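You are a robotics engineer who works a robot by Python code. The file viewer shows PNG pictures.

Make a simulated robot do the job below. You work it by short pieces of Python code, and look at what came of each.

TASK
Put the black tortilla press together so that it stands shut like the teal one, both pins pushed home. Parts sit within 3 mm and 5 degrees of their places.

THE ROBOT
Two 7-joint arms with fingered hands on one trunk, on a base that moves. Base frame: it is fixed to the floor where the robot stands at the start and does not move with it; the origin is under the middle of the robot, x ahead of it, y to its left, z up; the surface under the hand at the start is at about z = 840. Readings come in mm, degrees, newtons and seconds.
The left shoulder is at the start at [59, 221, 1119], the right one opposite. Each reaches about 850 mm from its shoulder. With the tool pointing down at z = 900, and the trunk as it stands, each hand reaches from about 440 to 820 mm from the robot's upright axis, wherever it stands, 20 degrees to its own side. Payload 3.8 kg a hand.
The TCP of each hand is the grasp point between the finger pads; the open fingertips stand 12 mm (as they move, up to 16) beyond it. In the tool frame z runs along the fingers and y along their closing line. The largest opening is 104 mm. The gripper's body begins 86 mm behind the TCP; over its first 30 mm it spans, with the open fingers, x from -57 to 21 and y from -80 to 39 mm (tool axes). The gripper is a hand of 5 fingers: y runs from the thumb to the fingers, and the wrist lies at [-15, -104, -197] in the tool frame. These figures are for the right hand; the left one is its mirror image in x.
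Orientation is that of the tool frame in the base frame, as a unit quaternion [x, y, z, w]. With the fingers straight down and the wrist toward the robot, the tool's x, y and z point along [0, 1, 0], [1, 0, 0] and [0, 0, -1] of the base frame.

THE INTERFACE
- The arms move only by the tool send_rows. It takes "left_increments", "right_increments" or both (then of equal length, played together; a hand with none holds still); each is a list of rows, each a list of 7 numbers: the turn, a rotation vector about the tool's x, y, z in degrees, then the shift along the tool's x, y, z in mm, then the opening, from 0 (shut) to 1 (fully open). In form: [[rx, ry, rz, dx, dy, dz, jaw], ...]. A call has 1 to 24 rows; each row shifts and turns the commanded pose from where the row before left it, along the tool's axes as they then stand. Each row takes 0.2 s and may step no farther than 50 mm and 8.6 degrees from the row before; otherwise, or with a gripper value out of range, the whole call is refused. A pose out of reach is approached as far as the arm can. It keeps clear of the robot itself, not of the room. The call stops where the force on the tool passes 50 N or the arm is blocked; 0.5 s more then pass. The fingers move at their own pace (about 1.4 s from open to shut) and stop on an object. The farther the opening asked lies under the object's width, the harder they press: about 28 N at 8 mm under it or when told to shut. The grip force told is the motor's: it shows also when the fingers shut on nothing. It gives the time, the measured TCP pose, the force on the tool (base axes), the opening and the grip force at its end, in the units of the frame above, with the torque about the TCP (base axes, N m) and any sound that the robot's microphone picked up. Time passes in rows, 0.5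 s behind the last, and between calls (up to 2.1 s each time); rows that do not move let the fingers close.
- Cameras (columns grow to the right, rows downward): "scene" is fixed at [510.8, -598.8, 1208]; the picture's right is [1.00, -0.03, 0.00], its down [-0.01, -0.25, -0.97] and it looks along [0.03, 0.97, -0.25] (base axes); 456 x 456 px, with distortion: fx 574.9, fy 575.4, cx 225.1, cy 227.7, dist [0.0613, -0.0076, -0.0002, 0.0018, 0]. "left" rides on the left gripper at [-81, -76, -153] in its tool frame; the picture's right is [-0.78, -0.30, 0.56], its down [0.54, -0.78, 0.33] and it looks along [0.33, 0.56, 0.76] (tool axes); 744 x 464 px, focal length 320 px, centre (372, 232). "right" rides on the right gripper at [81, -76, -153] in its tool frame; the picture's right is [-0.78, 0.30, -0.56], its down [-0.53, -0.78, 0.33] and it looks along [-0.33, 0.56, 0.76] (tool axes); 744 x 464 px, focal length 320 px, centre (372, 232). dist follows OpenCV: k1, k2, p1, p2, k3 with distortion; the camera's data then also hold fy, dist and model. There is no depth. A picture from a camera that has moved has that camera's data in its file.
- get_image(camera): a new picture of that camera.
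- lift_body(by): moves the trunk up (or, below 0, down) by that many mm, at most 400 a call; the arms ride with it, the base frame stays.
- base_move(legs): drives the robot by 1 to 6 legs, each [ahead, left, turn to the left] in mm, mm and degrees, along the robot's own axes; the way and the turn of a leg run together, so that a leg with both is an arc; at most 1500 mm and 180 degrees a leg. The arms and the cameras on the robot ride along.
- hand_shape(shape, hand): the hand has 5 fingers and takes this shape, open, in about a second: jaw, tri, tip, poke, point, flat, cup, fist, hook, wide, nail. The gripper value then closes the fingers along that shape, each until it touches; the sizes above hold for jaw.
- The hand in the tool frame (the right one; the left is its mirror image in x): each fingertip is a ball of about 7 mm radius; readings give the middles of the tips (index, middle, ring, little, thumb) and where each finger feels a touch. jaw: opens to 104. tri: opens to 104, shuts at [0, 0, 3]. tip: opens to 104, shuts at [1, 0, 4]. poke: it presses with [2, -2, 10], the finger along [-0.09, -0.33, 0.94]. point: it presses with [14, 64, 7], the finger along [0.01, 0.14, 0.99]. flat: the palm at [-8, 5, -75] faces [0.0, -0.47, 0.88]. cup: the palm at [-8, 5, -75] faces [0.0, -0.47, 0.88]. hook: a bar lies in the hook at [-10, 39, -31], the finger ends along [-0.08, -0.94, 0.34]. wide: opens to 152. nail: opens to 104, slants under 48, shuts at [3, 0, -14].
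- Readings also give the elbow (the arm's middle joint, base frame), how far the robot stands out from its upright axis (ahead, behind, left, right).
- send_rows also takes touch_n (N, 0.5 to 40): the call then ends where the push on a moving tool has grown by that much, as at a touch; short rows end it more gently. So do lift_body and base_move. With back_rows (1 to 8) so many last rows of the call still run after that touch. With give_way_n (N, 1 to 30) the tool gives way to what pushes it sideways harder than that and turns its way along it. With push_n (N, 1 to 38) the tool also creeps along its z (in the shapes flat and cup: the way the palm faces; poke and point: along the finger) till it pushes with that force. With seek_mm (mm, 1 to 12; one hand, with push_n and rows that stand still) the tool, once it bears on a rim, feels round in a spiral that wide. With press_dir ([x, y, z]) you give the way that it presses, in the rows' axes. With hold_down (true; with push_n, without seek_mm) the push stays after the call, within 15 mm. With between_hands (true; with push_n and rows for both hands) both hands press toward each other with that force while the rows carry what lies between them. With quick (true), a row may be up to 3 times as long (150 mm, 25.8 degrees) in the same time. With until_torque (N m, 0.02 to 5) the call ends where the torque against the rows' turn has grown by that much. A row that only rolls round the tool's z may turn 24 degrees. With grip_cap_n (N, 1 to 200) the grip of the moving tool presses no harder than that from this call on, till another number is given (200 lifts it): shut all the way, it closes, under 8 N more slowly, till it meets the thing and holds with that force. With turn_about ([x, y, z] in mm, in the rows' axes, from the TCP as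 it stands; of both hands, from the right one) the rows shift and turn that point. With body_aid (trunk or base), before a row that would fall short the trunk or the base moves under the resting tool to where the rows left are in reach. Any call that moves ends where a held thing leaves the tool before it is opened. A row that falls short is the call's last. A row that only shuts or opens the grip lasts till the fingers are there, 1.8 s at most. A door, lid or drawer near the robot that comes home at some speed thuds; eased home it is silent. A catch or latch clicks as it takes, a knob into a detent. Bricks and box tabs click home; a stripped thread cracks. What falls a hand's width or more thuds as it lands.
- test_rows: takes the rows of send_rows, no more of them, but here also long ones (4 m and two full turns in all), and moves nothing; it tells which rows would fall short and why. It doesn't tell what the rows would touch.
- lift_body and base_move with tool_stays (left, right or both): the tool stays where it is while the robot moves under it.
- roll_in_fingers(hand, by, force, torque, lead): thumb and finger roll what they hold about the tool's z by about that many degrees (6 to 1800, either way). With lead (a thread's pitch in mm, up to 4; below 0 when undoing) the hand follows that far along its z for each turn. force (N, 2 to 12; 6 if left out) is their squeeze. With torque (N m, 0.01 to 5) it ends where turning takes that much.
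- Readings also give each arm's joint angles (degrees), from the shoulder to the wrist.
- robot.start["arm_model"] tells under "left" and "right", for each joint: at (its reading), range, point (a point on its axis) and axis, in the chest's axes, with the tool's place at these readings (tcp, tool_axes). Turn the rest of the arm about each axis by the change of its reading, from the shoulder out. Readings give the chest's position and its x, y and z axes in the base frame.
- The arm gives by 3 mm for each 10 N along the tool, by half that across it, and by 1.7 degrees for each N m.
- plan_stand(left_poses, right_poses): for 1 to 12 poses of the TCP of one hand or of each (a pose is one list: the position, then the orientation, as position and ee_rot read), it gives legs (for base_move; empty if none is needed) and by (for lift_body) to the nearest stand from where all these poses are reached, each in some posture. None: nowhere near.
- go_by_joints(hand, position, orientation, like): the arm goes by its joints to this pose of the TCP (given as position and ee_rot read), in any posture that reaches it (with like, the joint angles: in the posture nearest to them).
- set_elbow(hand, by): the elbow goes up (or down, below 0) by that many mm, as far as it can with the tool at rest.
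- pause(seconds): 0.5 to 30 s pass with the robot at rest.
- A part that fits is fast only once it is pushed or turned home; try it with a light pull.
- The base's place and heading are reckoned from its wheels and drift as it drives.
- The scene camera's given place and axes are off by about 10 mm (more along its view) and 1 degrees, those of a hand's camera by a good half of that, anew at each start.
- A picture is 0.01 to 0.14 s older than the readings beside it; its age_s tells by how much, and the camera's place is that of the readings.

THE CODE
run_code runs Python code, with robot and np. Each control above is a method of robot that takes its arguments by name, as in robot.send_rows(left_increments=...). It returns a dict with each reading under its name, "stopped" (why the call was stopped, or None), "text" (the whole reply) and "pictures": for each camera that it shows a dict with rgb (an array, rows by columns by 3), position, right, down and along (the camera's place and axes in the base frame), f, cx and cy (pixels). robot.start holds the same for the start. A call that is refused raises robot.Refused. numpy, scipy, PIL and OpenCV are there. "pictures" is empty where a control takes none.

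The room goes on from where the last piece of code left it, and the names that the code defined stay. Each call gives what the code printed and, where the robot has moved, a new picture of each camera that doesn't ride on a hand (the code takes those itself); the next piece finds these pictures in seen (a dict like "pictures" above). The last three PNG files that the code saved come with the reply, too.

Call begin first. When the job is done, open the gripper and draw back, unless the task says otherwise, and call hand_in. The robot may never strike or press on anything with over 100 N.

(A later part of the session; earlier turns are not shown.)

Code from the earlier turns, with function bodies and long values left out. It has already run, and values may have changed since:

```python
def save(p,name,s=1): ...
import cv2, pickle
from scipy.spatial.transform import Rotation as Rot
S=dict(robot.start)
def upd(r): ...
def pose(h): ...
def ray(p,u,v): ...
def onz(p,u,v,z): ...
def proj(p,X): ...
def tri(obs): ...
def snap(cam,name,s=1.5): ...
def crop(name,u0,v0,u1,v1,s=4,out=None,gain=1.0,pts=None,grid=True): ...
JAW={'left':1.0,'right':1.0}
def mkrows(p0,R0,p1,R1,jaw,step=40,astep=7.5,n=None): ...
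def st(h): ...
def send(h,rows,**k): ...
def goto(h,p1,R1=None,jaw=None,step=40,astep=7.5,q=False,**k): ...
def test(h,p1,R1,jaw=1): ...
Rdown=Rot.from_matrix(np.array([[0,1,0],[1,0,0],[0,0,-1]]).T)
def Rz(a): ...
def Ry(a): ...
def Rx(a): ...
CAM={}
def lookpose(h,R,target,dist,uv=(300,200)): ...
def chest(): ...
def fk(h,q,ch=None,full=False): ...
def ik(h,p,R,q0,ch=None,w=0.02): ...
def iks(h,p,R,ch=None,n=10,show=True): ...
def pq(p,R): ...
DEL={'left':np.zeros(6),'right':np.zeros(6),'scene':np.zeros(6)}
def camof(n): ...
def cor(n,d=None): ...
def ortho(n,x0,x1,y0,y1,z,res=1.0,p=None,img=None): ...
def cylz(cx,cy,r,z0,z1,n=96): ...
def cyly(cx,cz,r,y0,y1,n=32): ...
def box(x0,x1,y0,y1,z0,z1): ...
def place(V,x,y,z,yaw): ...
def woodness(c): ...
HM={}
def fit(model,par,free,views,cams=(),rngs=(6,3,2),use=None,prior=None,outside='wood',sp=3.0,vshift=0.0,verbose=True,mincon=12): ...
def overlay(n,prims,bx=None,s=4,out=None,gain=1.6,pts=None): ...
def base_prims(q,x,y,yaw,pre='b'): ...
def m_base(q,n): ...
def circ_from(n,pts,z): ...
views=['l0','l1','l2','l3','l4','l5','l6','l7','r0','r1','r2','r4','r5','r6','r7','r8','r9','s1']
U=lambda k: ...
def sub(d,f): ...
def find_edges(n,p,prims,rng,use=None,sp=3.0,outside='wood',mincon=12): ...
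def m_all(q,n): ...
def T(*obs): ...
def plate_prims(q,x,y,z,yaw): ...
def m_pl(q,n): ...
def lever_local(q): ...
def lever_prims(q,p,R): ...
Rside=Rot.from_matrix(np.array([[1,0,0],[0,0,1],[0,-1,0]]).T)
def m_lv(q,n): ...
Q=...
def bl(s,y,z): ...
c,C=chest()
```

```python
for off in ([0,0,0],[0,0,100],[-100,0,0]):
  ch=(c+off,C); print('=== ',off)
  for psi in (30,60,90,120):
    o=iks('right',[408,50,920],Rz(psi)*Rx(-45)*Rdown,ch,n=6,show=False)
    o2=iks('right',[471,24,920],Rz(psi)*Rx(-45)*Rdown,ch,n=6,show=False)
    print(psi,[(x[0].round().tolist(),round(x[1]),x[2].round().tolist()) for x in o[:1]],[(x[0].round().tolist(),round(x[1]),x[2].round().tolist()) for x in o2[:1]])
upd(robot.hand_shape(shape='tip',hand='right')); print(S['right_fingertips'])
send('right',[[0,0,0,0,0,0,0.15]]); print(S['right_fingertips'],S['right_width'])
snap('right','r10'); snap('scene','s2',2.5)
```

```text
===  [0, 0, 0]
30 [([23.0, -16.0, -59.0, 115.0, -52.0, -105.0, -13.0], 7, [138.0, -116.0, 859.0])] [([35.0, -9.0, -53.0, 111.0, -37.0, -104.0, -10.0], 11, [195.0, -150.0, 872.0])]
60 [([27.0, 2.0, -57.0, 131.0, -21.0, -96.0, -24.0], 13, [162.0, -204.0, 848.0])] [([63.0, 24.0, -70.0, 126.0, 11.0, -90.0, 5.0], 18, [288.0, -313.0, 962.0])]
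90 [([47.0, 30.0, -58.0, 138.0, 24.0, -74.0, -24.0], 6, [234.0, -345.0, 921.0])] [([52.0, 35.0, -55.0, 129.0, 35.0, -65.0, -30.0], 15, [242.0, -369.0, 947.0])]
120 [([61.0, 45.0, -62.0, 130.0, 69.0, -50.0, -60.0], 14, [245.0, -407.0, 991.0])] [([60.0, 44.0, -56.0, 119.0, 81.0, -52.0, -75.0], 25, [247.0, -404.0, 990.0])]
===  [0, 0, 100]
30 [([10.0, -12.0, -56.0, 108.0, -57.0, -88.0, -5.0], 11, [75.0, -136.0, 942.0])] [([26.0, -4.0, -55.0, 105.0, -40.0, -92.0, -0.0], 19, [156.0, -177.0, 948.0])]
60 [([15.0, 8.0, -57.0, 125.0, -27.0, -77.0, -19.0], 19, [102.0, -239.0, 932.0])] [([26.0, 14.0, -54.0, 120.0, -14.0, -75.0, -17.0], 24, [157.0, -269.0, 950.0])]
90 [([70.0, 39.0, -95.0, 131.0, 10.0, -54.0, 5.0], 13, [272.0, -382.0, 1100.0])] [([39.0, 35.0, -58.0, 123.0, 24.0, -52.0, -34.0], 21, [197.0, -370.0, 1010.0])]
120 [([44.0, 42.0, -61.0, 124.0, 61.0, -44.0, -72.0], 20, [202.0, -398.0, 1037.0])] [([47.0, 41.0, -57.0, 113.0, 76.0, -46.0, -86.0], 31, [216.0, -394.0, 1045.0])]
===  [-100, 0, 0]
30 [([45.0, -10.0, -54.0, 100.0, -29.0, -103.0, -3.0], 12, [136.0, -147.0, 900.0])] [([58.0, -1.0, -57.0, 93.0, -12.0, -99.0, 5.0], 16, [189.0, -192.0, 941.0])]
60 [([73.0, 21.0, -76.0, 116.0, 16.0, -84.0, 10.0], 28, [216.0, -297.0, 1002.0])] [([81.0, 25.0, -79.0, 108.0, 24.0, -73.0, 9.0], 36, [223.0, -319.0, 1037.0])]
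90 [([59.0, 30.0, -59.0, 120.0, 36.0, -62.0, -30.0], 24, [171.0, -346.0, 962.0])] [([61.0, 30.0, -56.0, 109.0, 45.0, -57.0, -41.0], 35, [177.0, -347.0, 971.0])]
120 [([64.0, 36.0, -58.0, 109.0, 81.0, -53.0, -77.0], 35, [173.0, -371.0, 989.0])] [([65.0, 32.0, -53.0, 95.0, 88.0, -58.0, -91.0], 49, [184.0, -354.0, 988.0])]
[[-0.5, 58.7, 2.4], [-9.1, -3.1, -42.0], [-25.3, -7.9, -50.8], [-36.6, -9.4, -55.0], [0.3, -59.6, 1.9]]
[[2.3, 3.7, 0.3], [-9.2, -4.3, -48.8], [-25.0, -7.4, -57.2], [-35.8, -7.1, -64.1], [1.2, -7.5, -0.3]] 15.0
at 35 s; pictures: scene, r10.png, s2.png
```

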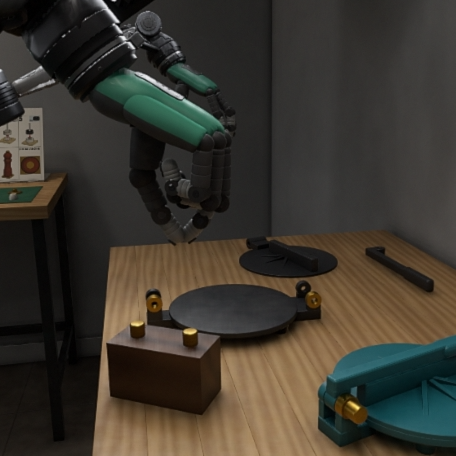

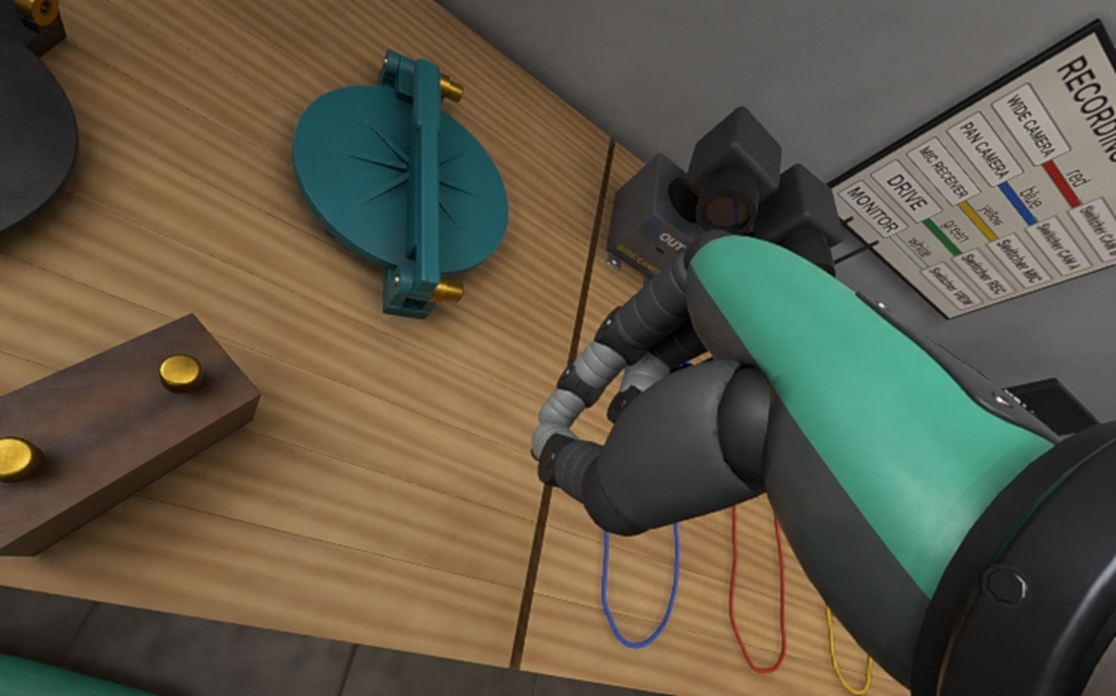

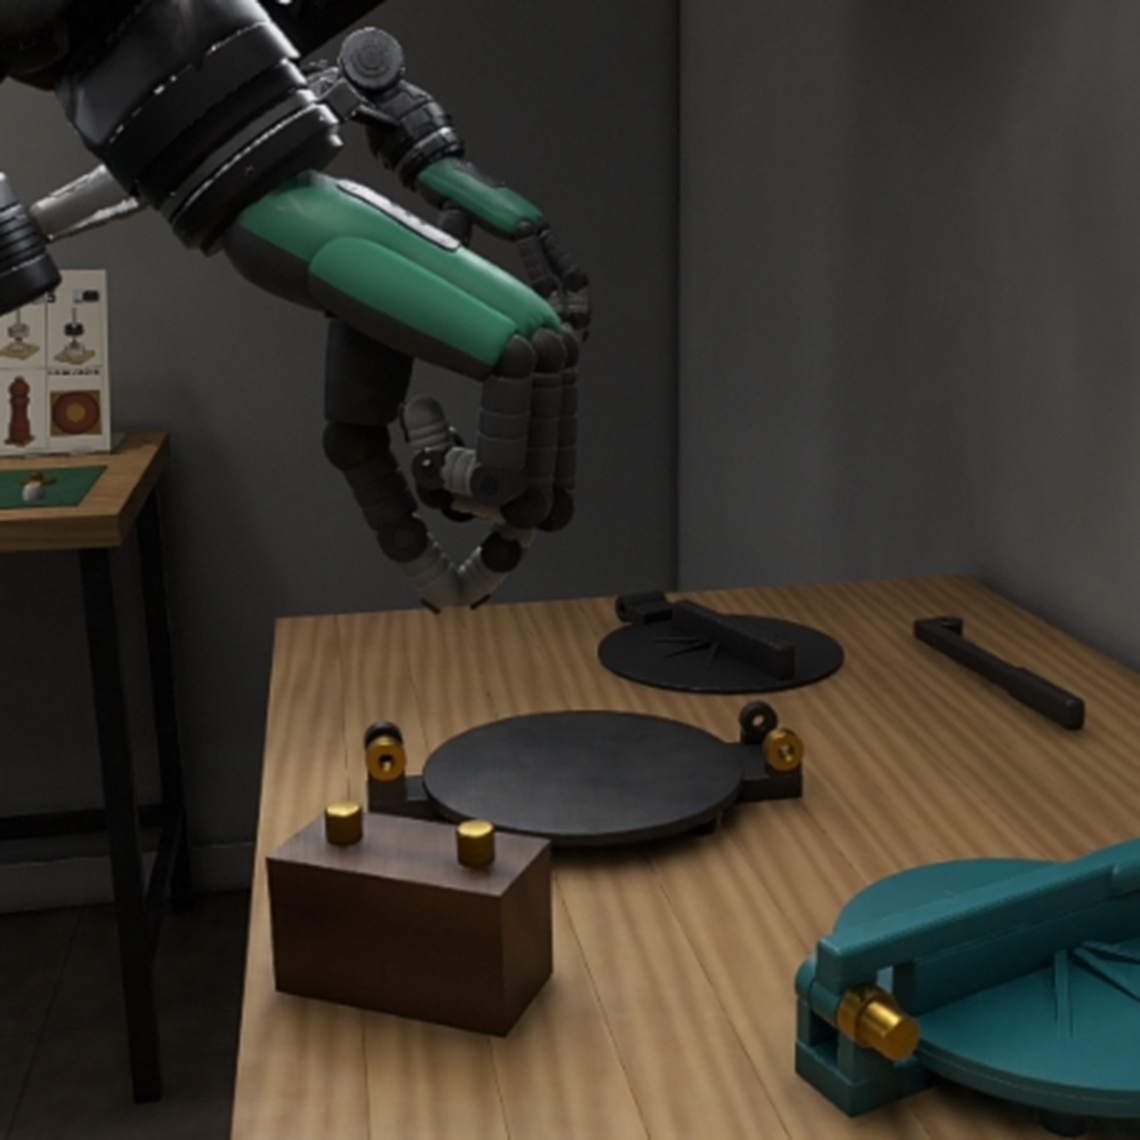

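```python
for j in (0.5,0.4,0.3,0.22,0.15,0.0):
    send('right',[[0,0,0,0,0,0,j]]*2); f=np.array(S['right_fingertips']); print(j,S['right_width'],f[0],f[4],S['right_gripper_force'])
print(robot.pause(seconds=0.5)['text'])
upd(robot.hand_shape(shape='tri',hand='right'))
for j in (0.5,0.3,0.15,0.0):
    send('right',[[0,0,0,0,0,0,j]]*2); f=np.array(S['right_fingertips']); print(j,S['right_width'],f.tolist(),S['right_gripper_force'])
    if j==0.15: snap('right','r11'); snap('scene','s3',2.5)
```

```text
0.5 51.0 [ 0.4 33.2  4.5] [  0.7 -34.6   3.3] 0.0
0.4 42.9 [-0.3 27.1  4. ] [  0.1 -28.8   3.2] 0.0
0.3 27.7 [ 0.7 21.8  4.3] [  0.4 -22.6   3.2] 0.0
0.22 23.7 [ 0.3 16.8  3.3] [  0.  -18.    2.4] 0.0
0.15 13.7 [ 0.5 13.5  4.1] [  1.5 -15.7   2.9] 0.1
0.0 0.0 [1.4 2.3 3.8] [-4.5 -1.4  1.4] 28.3
t: 42.2
left_position: [478.0, 560.4, 1100.0]
left_ee_rot: [0.818, 0.575, -0.001, 0.0]
left_contact_force: [0.0, 0.4, -0.3]
left_mean force: [0.12, -0.17, -0.29]
left_torque: [-0.01, 0.04, 0.0]
left_width: 104.0
left_gripper_force: 0.1
left_shape: jaw
left_fingertips: [[-6.3, 58.3, 2.9], [11.1, 59.0, 3.7], [27.3, 59.6, 0.3], [43.0, 56.8, -19.3], [-0.1, -58.9, 2.2]]
left_joint angles: [-8.3, 98.3, 39.6, 71.4, 111.1, -81.3, -31.6]
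left_elbow: [101.1, 509.9, 1171.3]
right_position: [476.7, -117.1, 1078.8]
right_ee_rot: [0.709, 0.705, 0.001, 0.0]
right_contact_force: [-0.5, -0.5, -0.3]
right_mean force: [-0.23, -0.11, -0.2]
right_torque: [-0.02, 0.01, 0.01]
right_width: 0.0
right_gripper_force: 28.3
right_shape: tip
right_fingertips: [[5.1, -13.5, -4.8], [-9.1, -2.6, -56.9], [-24.7, -6.5, -63.4], [-35.6, -6.9, -68.6], [-6.4, 8.8, -4.2]]
right_joint angles: [116.4, 50.6, -79.5, 120.5, -103.9, 91.9, -111.2]
right_elbow: [255.6, -426.9, 1184.8]
trunk travel left (down, up): [-200.0, 256.0]
robot x, y, heading: [-3.5, -2.1, -0.1]
stands out: [556.0, 316.0, 663.0, 494.0]
chest position: [20.3, 0.4, 1128.8]
chest axes: [[0.9854, 0.0, -0.1705], [0.0, 1.0, -0.0001], [0.1705, 0.0001, 0.9854]]
0.5 51.1 [[8.0, 33.2, 3.2], [-9.3, 32.7, 3.7], [-24.3, -6.8, -54.2], [-36.4, -7.4, -61.7], [0.4, -33.8, 3.3]] 0.0
0.3 32.4 [[7.8, 22.8, 4.5], [-8.9, 21.2, 4.5], [-24.3, -6.8, -54.2], [-36.4, -7.4, -61.7], [0.0, -22.7, 1.9]] 0.0
0.15 13.9 [[8.8, 15.0, 3.8], [-9.5, 14.4, 3.6], [-24.3, -6.8, -54.2], [-36.4, -7.4, -61.7], [0.1, -14.7, 3.4]] 0.0
0.0 0.0 [[10.1, 0.4, 2.8], [-9.5, 2.0, 1.6], [-24.5, -7.7, -59.5], [-36.1, -8.0, -65.3], [0.2, 0.9, 0.7]] 27.6
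at 49 s; pictures: scene, r11.png, s3.png
```

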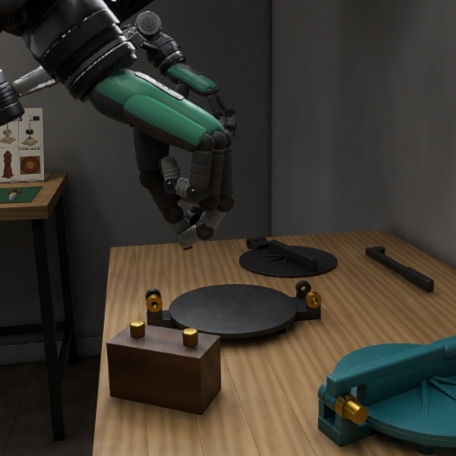

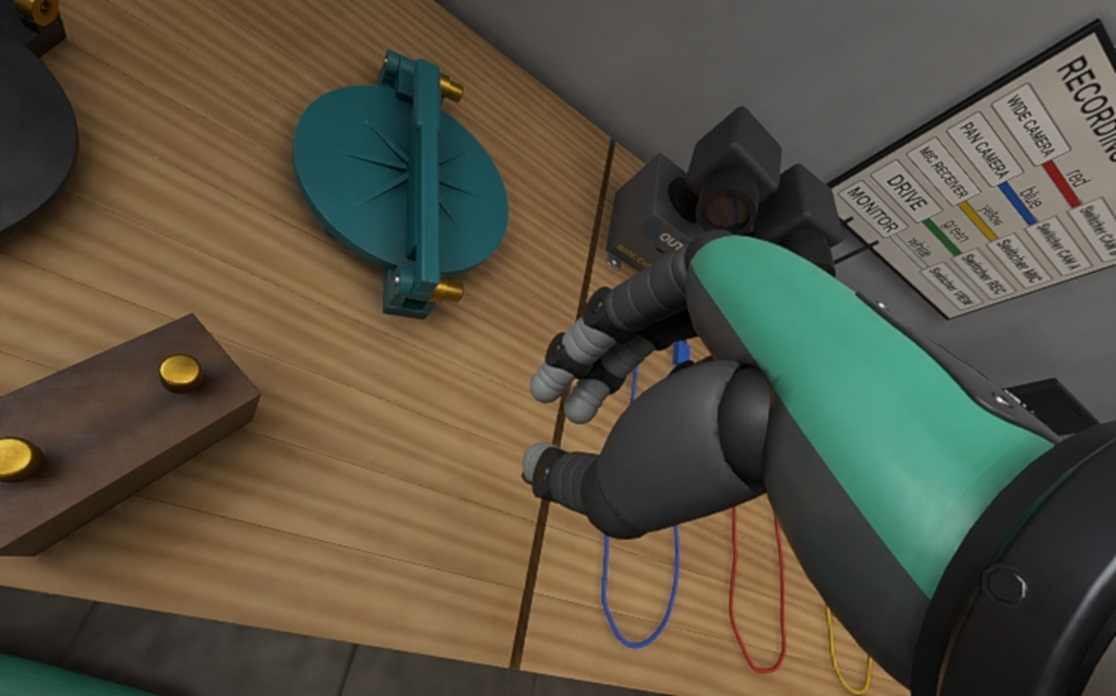

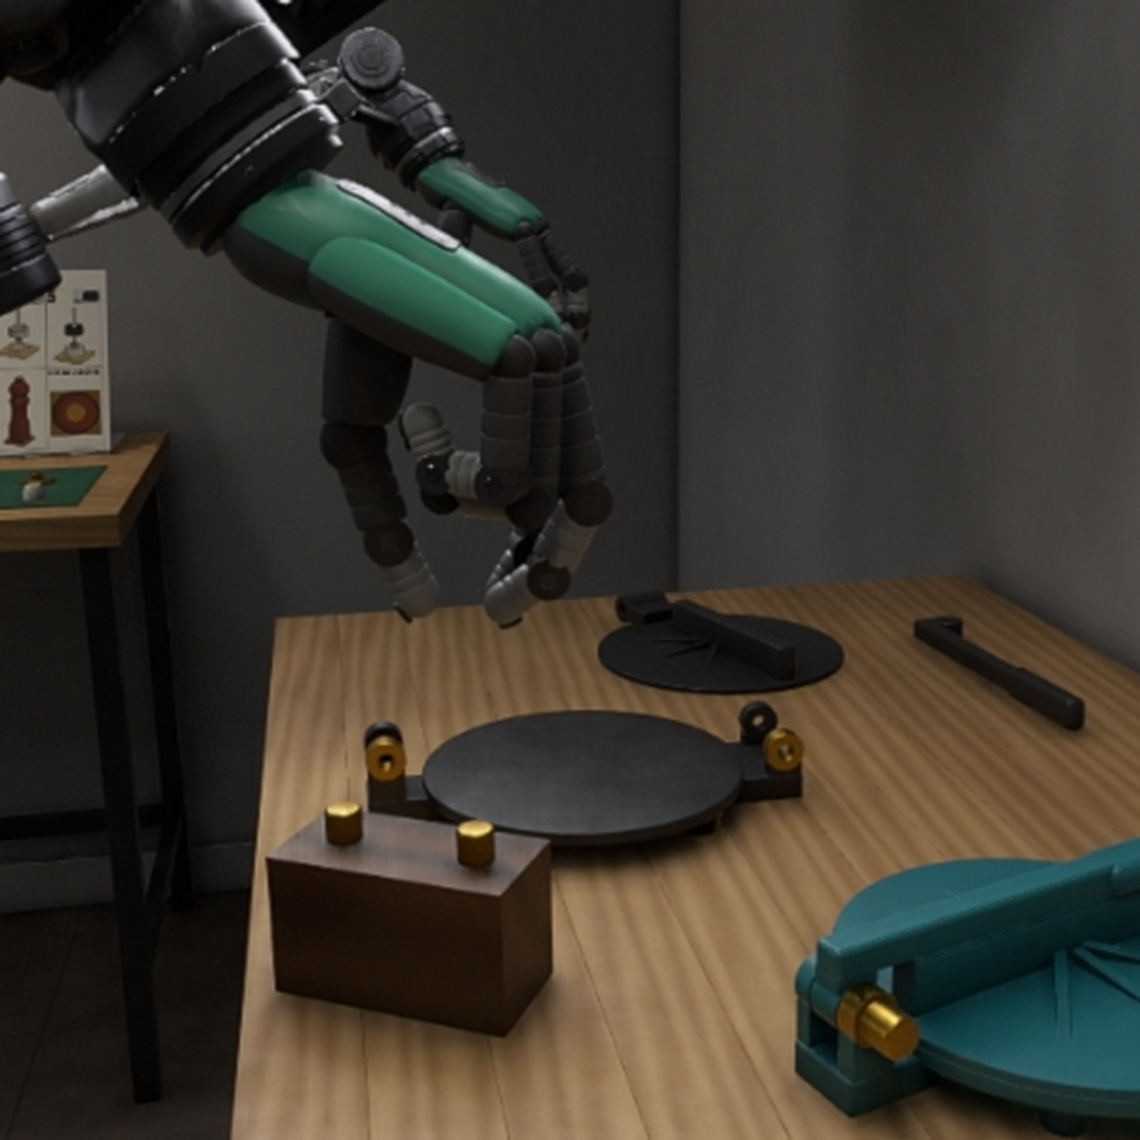

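```python
send('right',[[0,0,0,0,0,0,0.6]]); upd(robot.hand_shape(shape='jaw',hand='right')); JAW['right']=1.0
def gj(h,p,R,like=None):
    k={} if like is None else {'like':[float(x) for x in like]}
    r=upd(robot.go_by_joints(hand=h,position=[float(x) for x in p],orientation=[float(x) for x in R.as_quat()],**k)); st(h); print('  q',S[h+'_joint angles'],S[h+'_elbow']); return r
def tips(h):
    p,R=pose(h); return p+R.apply(S[h+'_fingertips'])
R=Rz(0)*Rdown
o=iks('left',[500,480,1000],R)
gj('left',[500,480,1020],R,[62,60,-35,100,70,-80,20])
goto('left',[500,480,875],R,jaw=0.4,step=30)
goto('left',[500,480,840],R,step=3,touch_n=2.5); print(tips('left')); print(robot.pause(seconds=0.6)['text'][:500])
goto('left',[500,480,950],R,step=25)
```

```text
q [  0.   83.4  26.9 101.3  81.2 -71.3   8.7] margin 43 elbow [  82.1  513.  1097.8]
  q [ 99.3 -14.4  77.4 101.3 -54.6 -98.1 -80.2] margin 9 elbow [ 349.6  176.8 1126.1]
  q [107.7 -15.6  85.5 101.3 118.1  91.8  95.9] margin 7 elbow [ 345.7  171.3 1164.3]
  q [115.3 -15.7  92.8 101.3 -68.  -85.8 -86.9] margin 7 elbow [ 338.5  170.7 1198.1]
  q [  4.6 139.8 -23.3 101.3 -23.6  25.7 156.9] margin 7 elbow [ 106.1  418.7 1334.5]
  q [  38.8   98.2  -22.3  101.3  -87.2   58.8 -170.6] margin 1 elbow [  68.6  512.  1162.4]
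  q [  -7.6   84.8   33.3  101.3  -97.5   69.9 -171.1] margin 1 elbow [  80.   513.7 1105. ]
left pos [ 501.6  480.4 1020.4] F [0.4, -0.5, -0.2] T [-0.02, 0.01, 0.0] w 104.0 gf 0.0 stopped None t 54.0
  q [46.8, 93.9, -21.9, 99.9, 89.9, -67.2, 9.4] [77.9, 513.7, 1136.1]
left pos [498.8 479.4 876.6] F [-0.9, 1.1, -0.6] T [-0.01, -0.01, 0.03] w 42.8 gf 0.0 stopped None t 56.2
   err [-1.2 -0.6  1.6] ang 0.4
left pos [499.5 479.  851.1] F [0.1, -0.4, 0.4] T [0.0, 0.01, 0.0] w 42.8 gf 0.1 stopped stopped in row 10 (left hand): the force on the tool changed by as much as was asked; the commanded pose now lies on the row's line, as far along as the tool got t 58.8
   err [-0.5 -1.  11.1] ang 0.4
[[528.1 472.8 846.6]
 [527.5 489.4 847.6]
 [528.6 505.9 850.9]
 [530.5 520.6 863. ]
 [470.5 479.8 848.3]]
t: 59.4
left_position: [500.5, 479.2, 851.8]
left_ee_rot: [0.709, 0.705, -0.001, -0.001]
left_contact_force: [-0.2, 0.6, 3.9]
left_mean force: [-0.21, -0.04, 2.21]
left_torque: [0.01, -0.06, -0.01]
left_width: 41.1
left_gripper_force: 0.1
left_shape: jaw
left_fingertips: [[-6.2, 27.5, 4.8], [10.6, 28.0, 3.4], [27.1, 28.9, 0.1], [41.8, 30.7, -12.0], [0.6, -29.0, 2.9]]
left_touch: [[-9.7, 28.9, 11.7], -, -, -, -]
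left_joint angles: [36.7, 95.7, -40.4, 102.1, 84.2, -38.9, 13.0]
left_elbow: [76.3, 5
left pos [498.4 482.1 950.2] F [-0.1, 0.1, 0.8] T [0.01, 0.0, 0.0] w 42.8 gf 0.1 stopped None t 60.6
   err [-1.6  2.1  0.2] ang 0.3
at 61 s; pictures: scene
```

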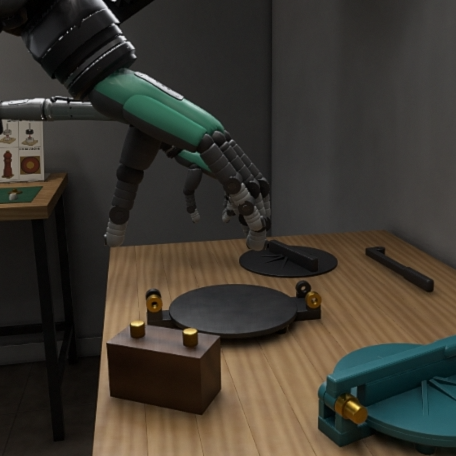

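```python
def m_all(q,n):
    d=base_prims(q,q['bx'],q['by'],q['byaw'])
    d.update(plate_prims(q,q['px'],q['py'],840,q['pyaw']))
    d['tdisc']=cylz(q['tx'],q['ty'],q['Rb'],q['zb0'],q['zb1']+q['tp'])
    return d
for k in('zb0','zb1','zf','zn','zk1'): Q[k]-=2.5
Q['zk0']=840
for c in('left','right'): DEL[c][:3]+=CAM[c][1].inv().apply([0,0,2.5])
DEL['scene'][1]+=2.5
SHAD=0.7
U2=lambda k:k in('bdisc','pdisc','tdisc','bfe1','bfe2','bne1','bne2','plug')
Q=fit(m_all,Q,['bx','by','byaw','Rb','zb1','zb0','px','py','pyaw','tp','tx','ty','sf','zf','sn','zn','re','wf1','wf2','wn1','wn2','ls','lz','lr','lw'],views,cams=('left','right','scene'),rngs=(3,2,1.5),use=U2,sp=3,vshift=0.3,prior={'tp':1,'zb0':2})
```

```text
{'l0': (207, 0.17), 'l1': (221, 0.14), 'l2': (109, 0.12), 'l3': (176, 0.17), 'l4': (192, 0.16), 'l5': (247, 0.11), 'l6': (227, 0.17), 'l7': (248, 0.13), 'r0': (114, 0.42), 'r1': (139, 0.2), 'r2': (142, 0.13), 'r4': (137, 0.09), 'r5': (301, 0.16), 'r6': (320, 0.14), 'r7': (265, 0.28), 'r8': (268, 0.21), 'r9': (85, 0.07), 's1': (179, 0.11)}
{'bx': 529.94, 'by': 251.87, 'byaw': 7.81, 'Rb': 99.8, 'zb1': 861.14, 'zb0': 856.14, 'px': 654.79, 'py': 532.68, 'pyaw': 116.4, 'tp': 5.09, 'tx': 733.99, 'ty': -2.51, 'sf': 122.3, 'zf': 871.56, 'sn': 121.95, 'zn': 881.79, 're': 11.69, 'wf1': 21.36, 'wf2': 30.71, 'wn1': 9.4, 'wn2': 18.84, 'ls': 122.01, 'lz': 10.64, 'lr': 11.5, 'lw': 20.11}
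left [2.19, 0.39, 0.37, -0.36, -0.39, 0.3]
right [-1.26, 5.2, 1.22, 0.06, 0.29, 0.47]
scene [-13.07, 0.78, 10.2, -0.17, -0.31, 1.09]
{'l0': [-0.2, -0.9], 'l1': [0.8, 1.1], 'l2': [-0.3, 0.8], 'l3': [-0.7, 0.1], 'l4': [0.1, 0.1], 'l5': [-0.3, -0.8], 'l6': [-0.6, -0.3], 'l7': [0.3, 0.1], 'r0': [0.8, -1.1], 'r1': [0.6, 0.5], 'r2': [-1.0, -0.0], 'r4': [0.2, 0.6], 'r5': [0.7, -0.1], 'r6': [0.1, -0.2], 'r7': [-0.4, -1.6], 'r8': [-0.4, -0.1], 'r9': [-0.2, -1.2], 's1': [0.0, -0.0]}
at 61 s; pictures: none, as the robot has not moved
```

```python
def fine(h,p,R=None,n=2,tol=0.6,**k):
    for i in range(n):
        p0,R0=pose(h); R1=R if R is not None else R0
        if np.linalg.norm(p0-p)<tol and np.degrees((R0.inv()*R1).magnitude())<0.35: break
        rows=mkrows(p0,R0,p,R1,JAW[h],step=10,astep=3); send(h,rows+[[0,0,0,0,0,0,JAW[h]]],**k)
    st(h); print('   err',pose(h)[0]-p, 'ang %.2f'%np.degrees((pose(h)[1].inv()*(R if R is not None else pose(h)[1])).magnitude()))
Rg=Rz(Q['pyaw']-90)*Rdown
pg=place(np.array([[7.,0,863.5]]),Q['px'],Q['py'],0,Q['pyaw'])[0]; print(pg)
goto('left',pg+[0,0,60],Rg); snap('left','l8',0)
goto('left',pg+[0,0,20],Rg,step=15); fine('left',pg+[0,0,20],Rg)
goto('left',pg,Rg,step=4,touch_n=3); snap('left','l9'); print(tips('left'),S['left_joint angles'])
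def m_pl(q,n): return plate_prims(q,q['px'],q['py'],840,q['pyaw'])
overlay('l9',m_pl(Q,0),out='a.png',s=2.5)
```

```text
[651.7 538.9 863.5]
left pos [654.5 537.3 923.1] F [-0.2, -0.7, 0.0] T [0.03, -0.01, 0.0] w 43.3 gf 0.0 stopped None t 62.1
   err [ 2.8 -1.6 -0.4] ang 0.7
left pos [649.9 540.2 884. ] F [-0.5, -0.4, -0.3] T [0.04, 0.02, 0.01] w 43.3 gf 0.1 stopped None t 63.0
   err [-1.8  1.3  0.5] ang 0.5
left pos [651.7 538.3 884.2] F [0.1, -0.1, -0.6] T [0.0, 0.01, 0.0] w 43.3 gf 0.1 stopped None t 64.0
   err [ 0.  -0.6  0.7] ang 0.11
left pos [651.4 539.5 863.4] F [-0.2, 0.0, -0.1] T [-0.01, -0.02, 0.0] w 43.3 gf 0.0 stopped None t 65.6
   err [-0.3  0.6 -0.1] ang 0.6
[[679.2 546.4 859. ]
 [671.7 561.5 860. ]
 [664.7 575.6 863.6]
 [660.4 590.5 875.7]
 [625.1 527.2 860.6]] [64.9, 52.6, -34.6, 59.2, 45.2, -65.3, 21.6]
at 66 s; pictures: scene, l9.png, a.png
```

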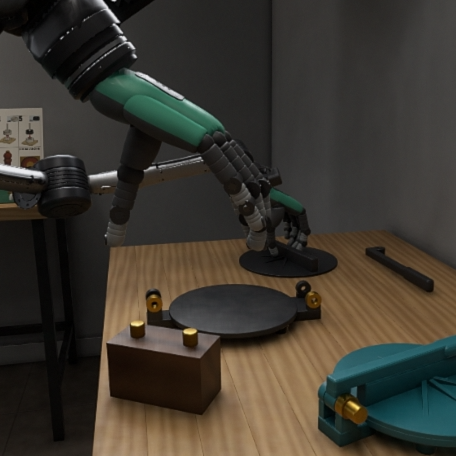

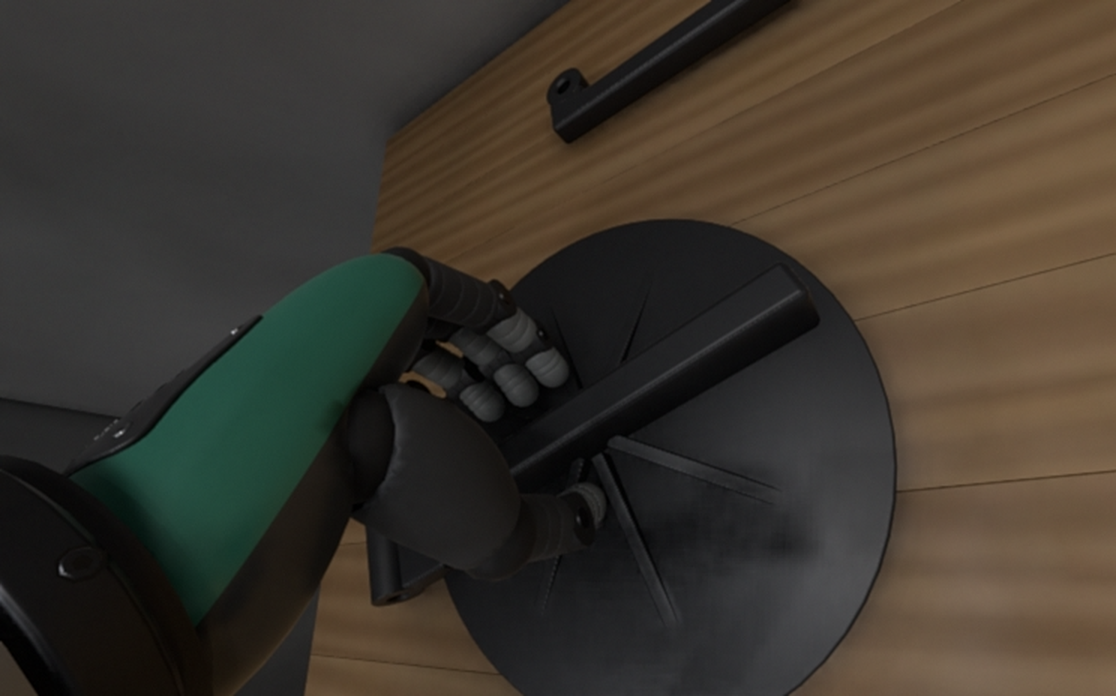

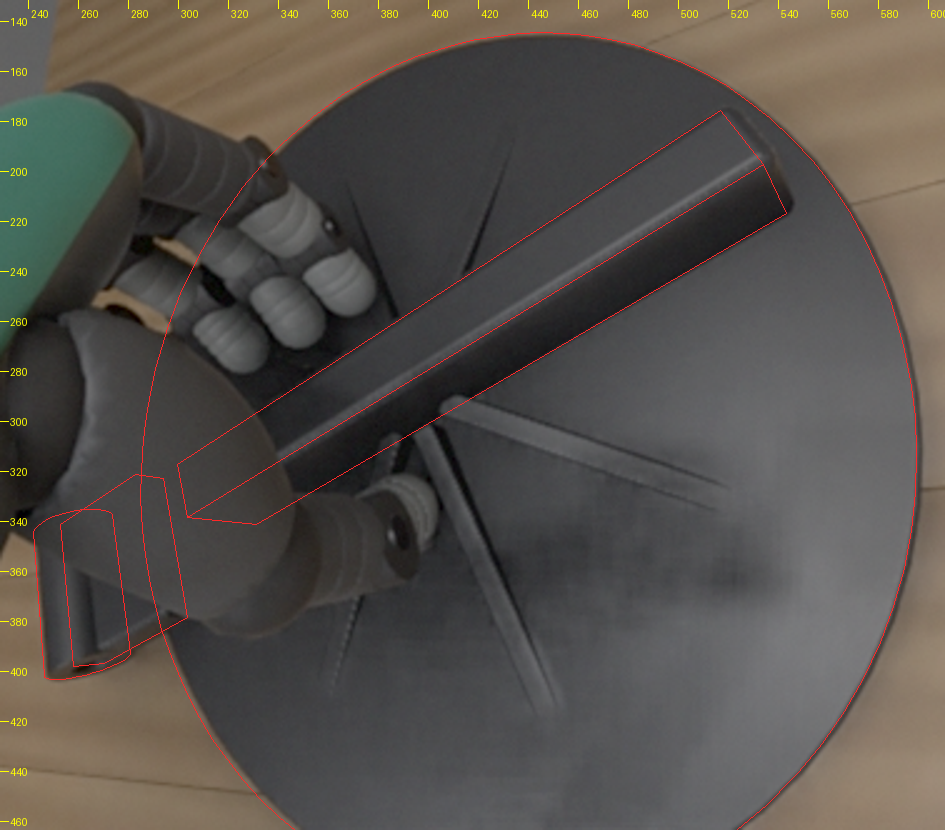

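```python
Z=lambda j,n=1:[[0,0,0,0,0,0,j]]*n
def touch(h): print(h,'tips',S[h+'_fingertips'],'touch',S.get(h+'_touch'))
send('left',Z(.3)+Z(.2)+Z(.14)); st('left'); 
r=send('left',Z(.08)+Z(0.0,3)); st('left'); touch('left')
p,R=pose('left')
goto('left',p+[0,0,16],step=4); r=upd(robot.pause(seconds=1)); print(S['left_mean force']); st('left'); touch('left')
snap('left','l10'); snap('scene','s4',2.5)
```

```text
left pos [650.2 538.5 864.3] F [-1.8, -1.3, 2.8] T [-0.01, -0.08, -0.09] w 17.1 gf 15.2 stopped None t 67.3
left pos [649.9 539.1 865.2] F [-1.4, 0.5, 2.5] T [0.03, -0.1, -0.09] w 14.8 gf 28.4 stopped None t 68.2
left tips [[-5.2, 13.2, 2.8], [10.7, 13.3, 3.0], [27.7, 13.3, -0.7], [43.1, 12.6, -11.9], [-0.9, -11.1, 2.0]] touch [[-7.3, 9.6, 4.3], [10.9, 9.2, 2.2], [28.1, 7.9, 0.0], None, [-0.7, -7.4, 0.8]]
left pos [652.5 541.  871.8] F [-0.4, -0.1, -17.9] T [0.01, -0.04, -0.04] w 12.4 gf 28.1 stopped None t 69.5
   err [ 2.6  1.9 -9.4] ang 0.4
[0.07, 0.06, -17.1]
left pos [652.8 541.3 873. ] F [-0.2, -0.9, -17.4] T [0.0, -0.02, -0.03] w 11.8 gf 27.8 stopped None t 70.5
left tips [[-6.1, 15.1, 3.8], [10.0, 14.2, 4.1], [28.2, 12.2, 1.5], [43.1, 12.6, -11.9], [-2.2, -10.4, 2.2]] touch [[-6.3, 11.6, 3.9], [9.6, 9.1, 4.0], [27.5, 7.5, 0.7], None, [-1.6, -6.6, 1.2]]
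at 70 s; pictures: scene, l10.png, s4.png
```

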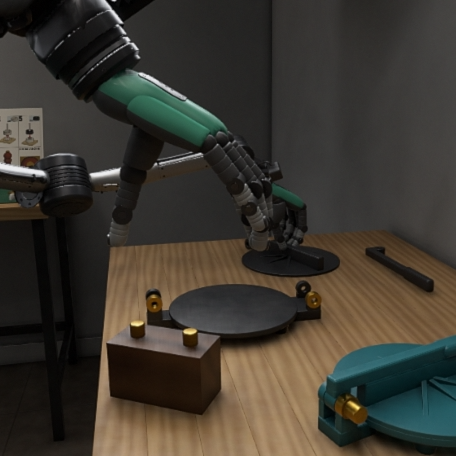

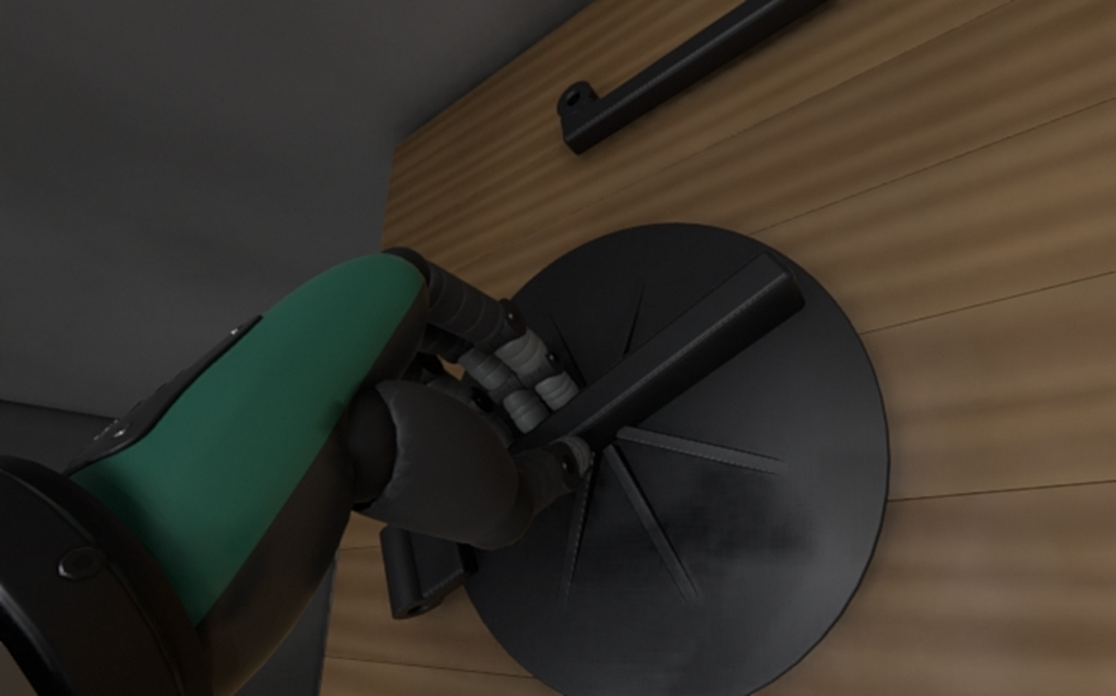

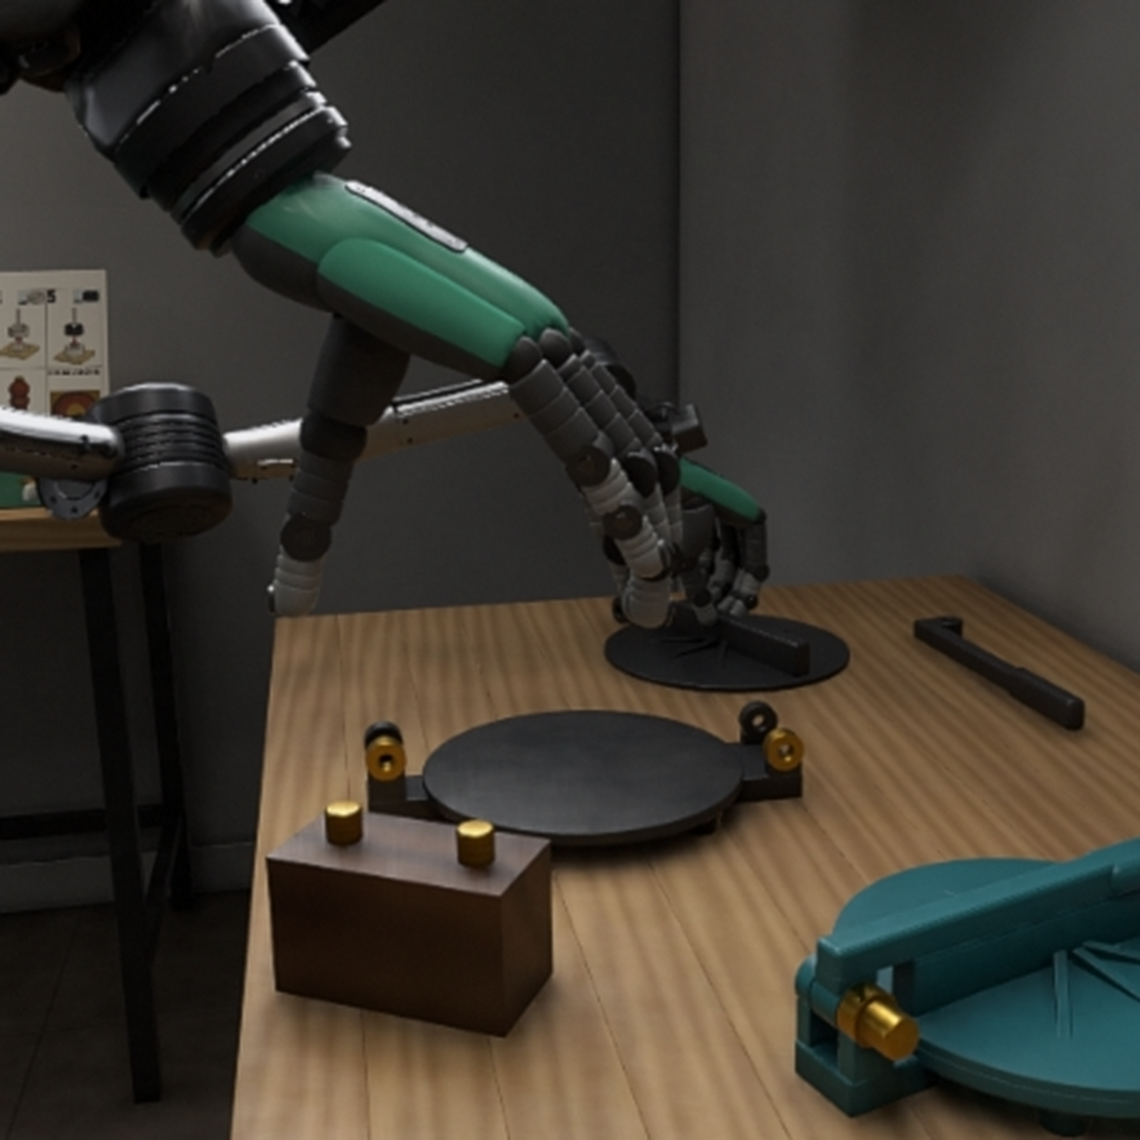

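```python
Q['r0']=-91.5;Q['r1']=57;Q['rh']=30.5
def plate6(q,n=None):
    R=Rz(q['ayaw'])*Ry(q['apitch'])*Rx(q['aroll']); o=np.array([q['ax'],q['ay'],q['az']])
    return {k:o+R.apply(V) for k,V in plate_prims(q,0,0,0,0).items()}
def plate_T(q): return np.array([q['ax'],q['ay'],q['az']]),Rz(q['ayaw'])*Ry(q['apitch'])*Rx(q['aroll'])
def set_plate(q,o,R):
    e=R.as_euler('ZYX',degrees=True); q.update(ax=o[0],ay=o[1],az=o[2],ayaw=e[0],apitch=e[1],aroll=e[2])
A6=['ax','ay','az','ayaw','apitch','aroll']
Q.update(ax=659,ay=535,az=843,ayaw=121,apitch=0,aroll=0)
SHAD=0.0
HMo=dict(HM)
m=np.zeros((464,744),np.uint8)
cv2.fillPoly(m,[np.int32(np.array([[0,440],[260,300],[380,235],[530,295],[600,400],[600,490],[540,550],[470,560],[380,525],[330,560],[220,696],[0,696]])/1.5)],1)
HMs={'l':m>0,'r':m[:,::-1]>0}
HM.update(HMs)
Q=fit(plate6,Q,A6,['l10','s4'],rngs=(8,5,3,2),use=lambda k:k in('pdisc','plug','pneck'),sp=2,prior={'apitch':3,'aroll':3})
overlay('l10',plate6(Q),out='a.png',s=2.5)
upd(robot.pause(seconds=3)); st('left'); touch('left'); snap('left','l11',0)
overlay('l11',plate6(Q),out='b.png',s=2.5)
```

```text
{'l10': (308, 0.12), 's4': (92, 0.23)}
{'ax': 660.4, 'ay': 535.27, 'az': 839.95, 'ayaw': 121.74, 'apitch': -0.53, 'aroll': 0.3}
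left pos [652.8 541.5 872.9] F [0.5, 1.1, -16.4] T [0.02, 0.01, -0.02] w 11.5 gf 27.6 stopped None t 73.5
left tips [[-6.3, 15.6, 4.5], [10.6, 13.3, 4.9], [28.2, 12.2, 1.5], [43.1, 12.6, -11.9], [-2.2, -10.4, 2.2]] touch [[-7.7, 10.8, 3.7], [10.2, 9.1, 4.2], [26.3, 7.1, 1.2], None, [-1.4, -6.2, 2.1]]
at 73 s; pictures: scene, a.png, b.png
```

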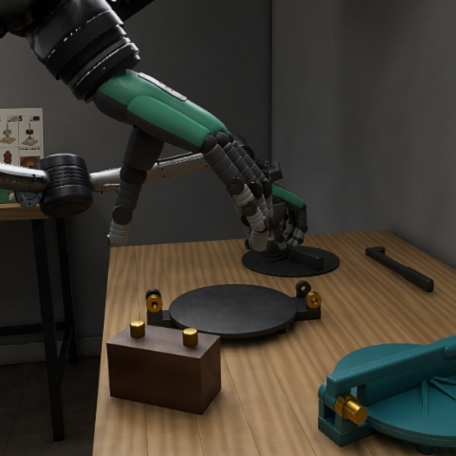

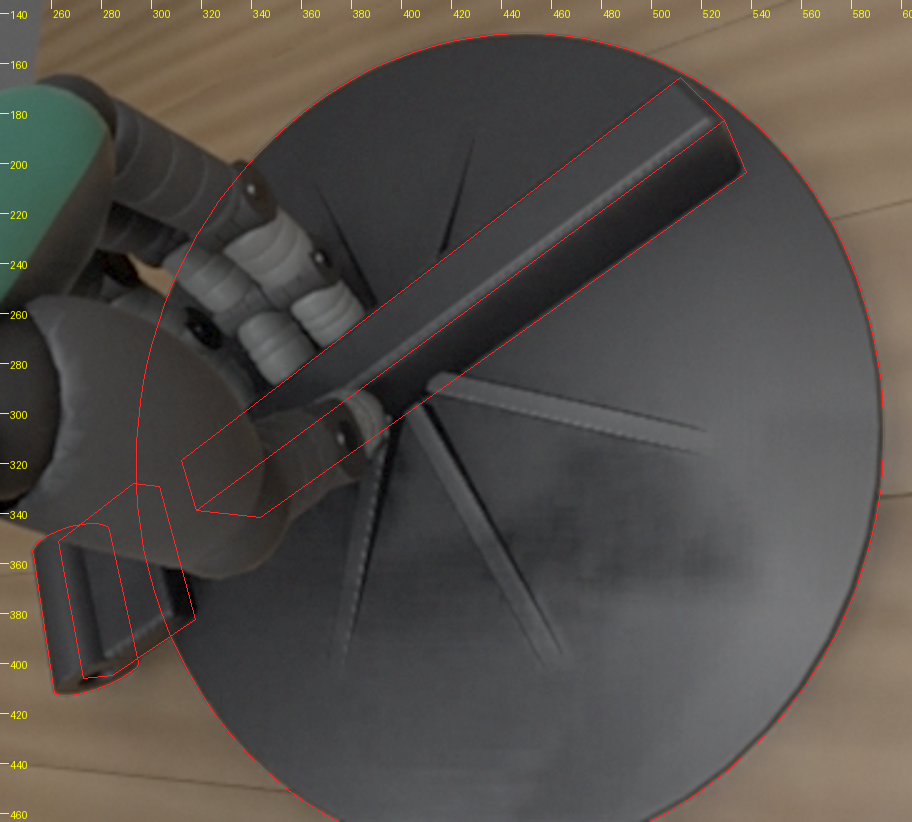

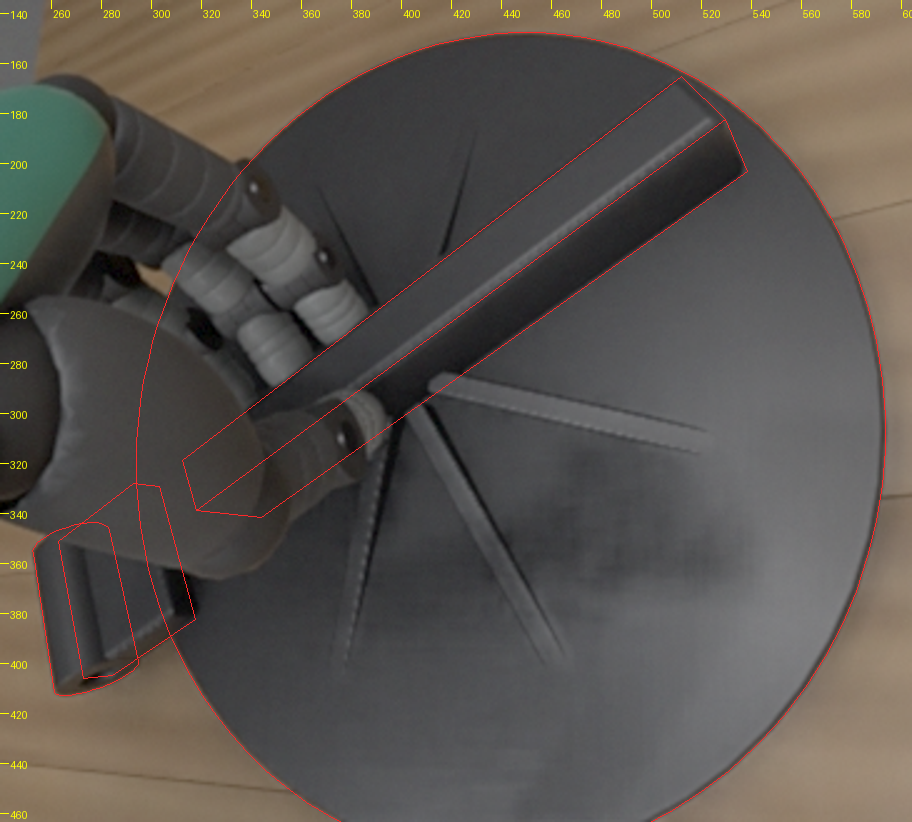

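```python
UP=lambda k:k in('pdisc','plug','pneck')
send('left',[[0,0,0,0,0,-1,0]]*3+Z(0,3)); st('left'); print(S.get('left_mean force')); touch('left')
snap('left','l12',0); snap('scene','s5',0)
Q=fit(plate6,Q,A6,['l12','s5'],rngs=(5,3,2),use=UP,sp=2,prior={'apitch':3,'aroll':3})
crop('s5',220,200,350,290,8,out='a.png',gain=1.7)
crop('l12',320,220,440,340,8,out='b.png',gain=1.9)
```

```text
left pos [652.8 540.2 875.6] F [-0.6, 0.6, -17.4] T [0.04, 0.01, 0.0] w 11.8 gf 27.9 stopped None t 74.7
[-0.08, -0.45, -18.19]
left tips [[-7.7, 15.2, 3.6], [10.3, 12.6, 2.7], [27.1, 10.0, 0.3], [43.1, 12.6, -11.9], [-3.8, -11.4, 1.3]] touch [[-8.0, 10.2, 3.6], [9.8, 7.8, 2.7], [26.1, 4.6, 2.1], None, [-2.3, -5.7, 1.2]]
{'l12': (282, 0.09), 's5': (90, 0.15)}
{'ax': 659.7, 'ay': 535.97, 'az': 840.26, 'ayaw': 123.19, 'apitch': -0.56, 'aroll': 0.49}
at 75 s; pictures: scene, a.png, b.png
```

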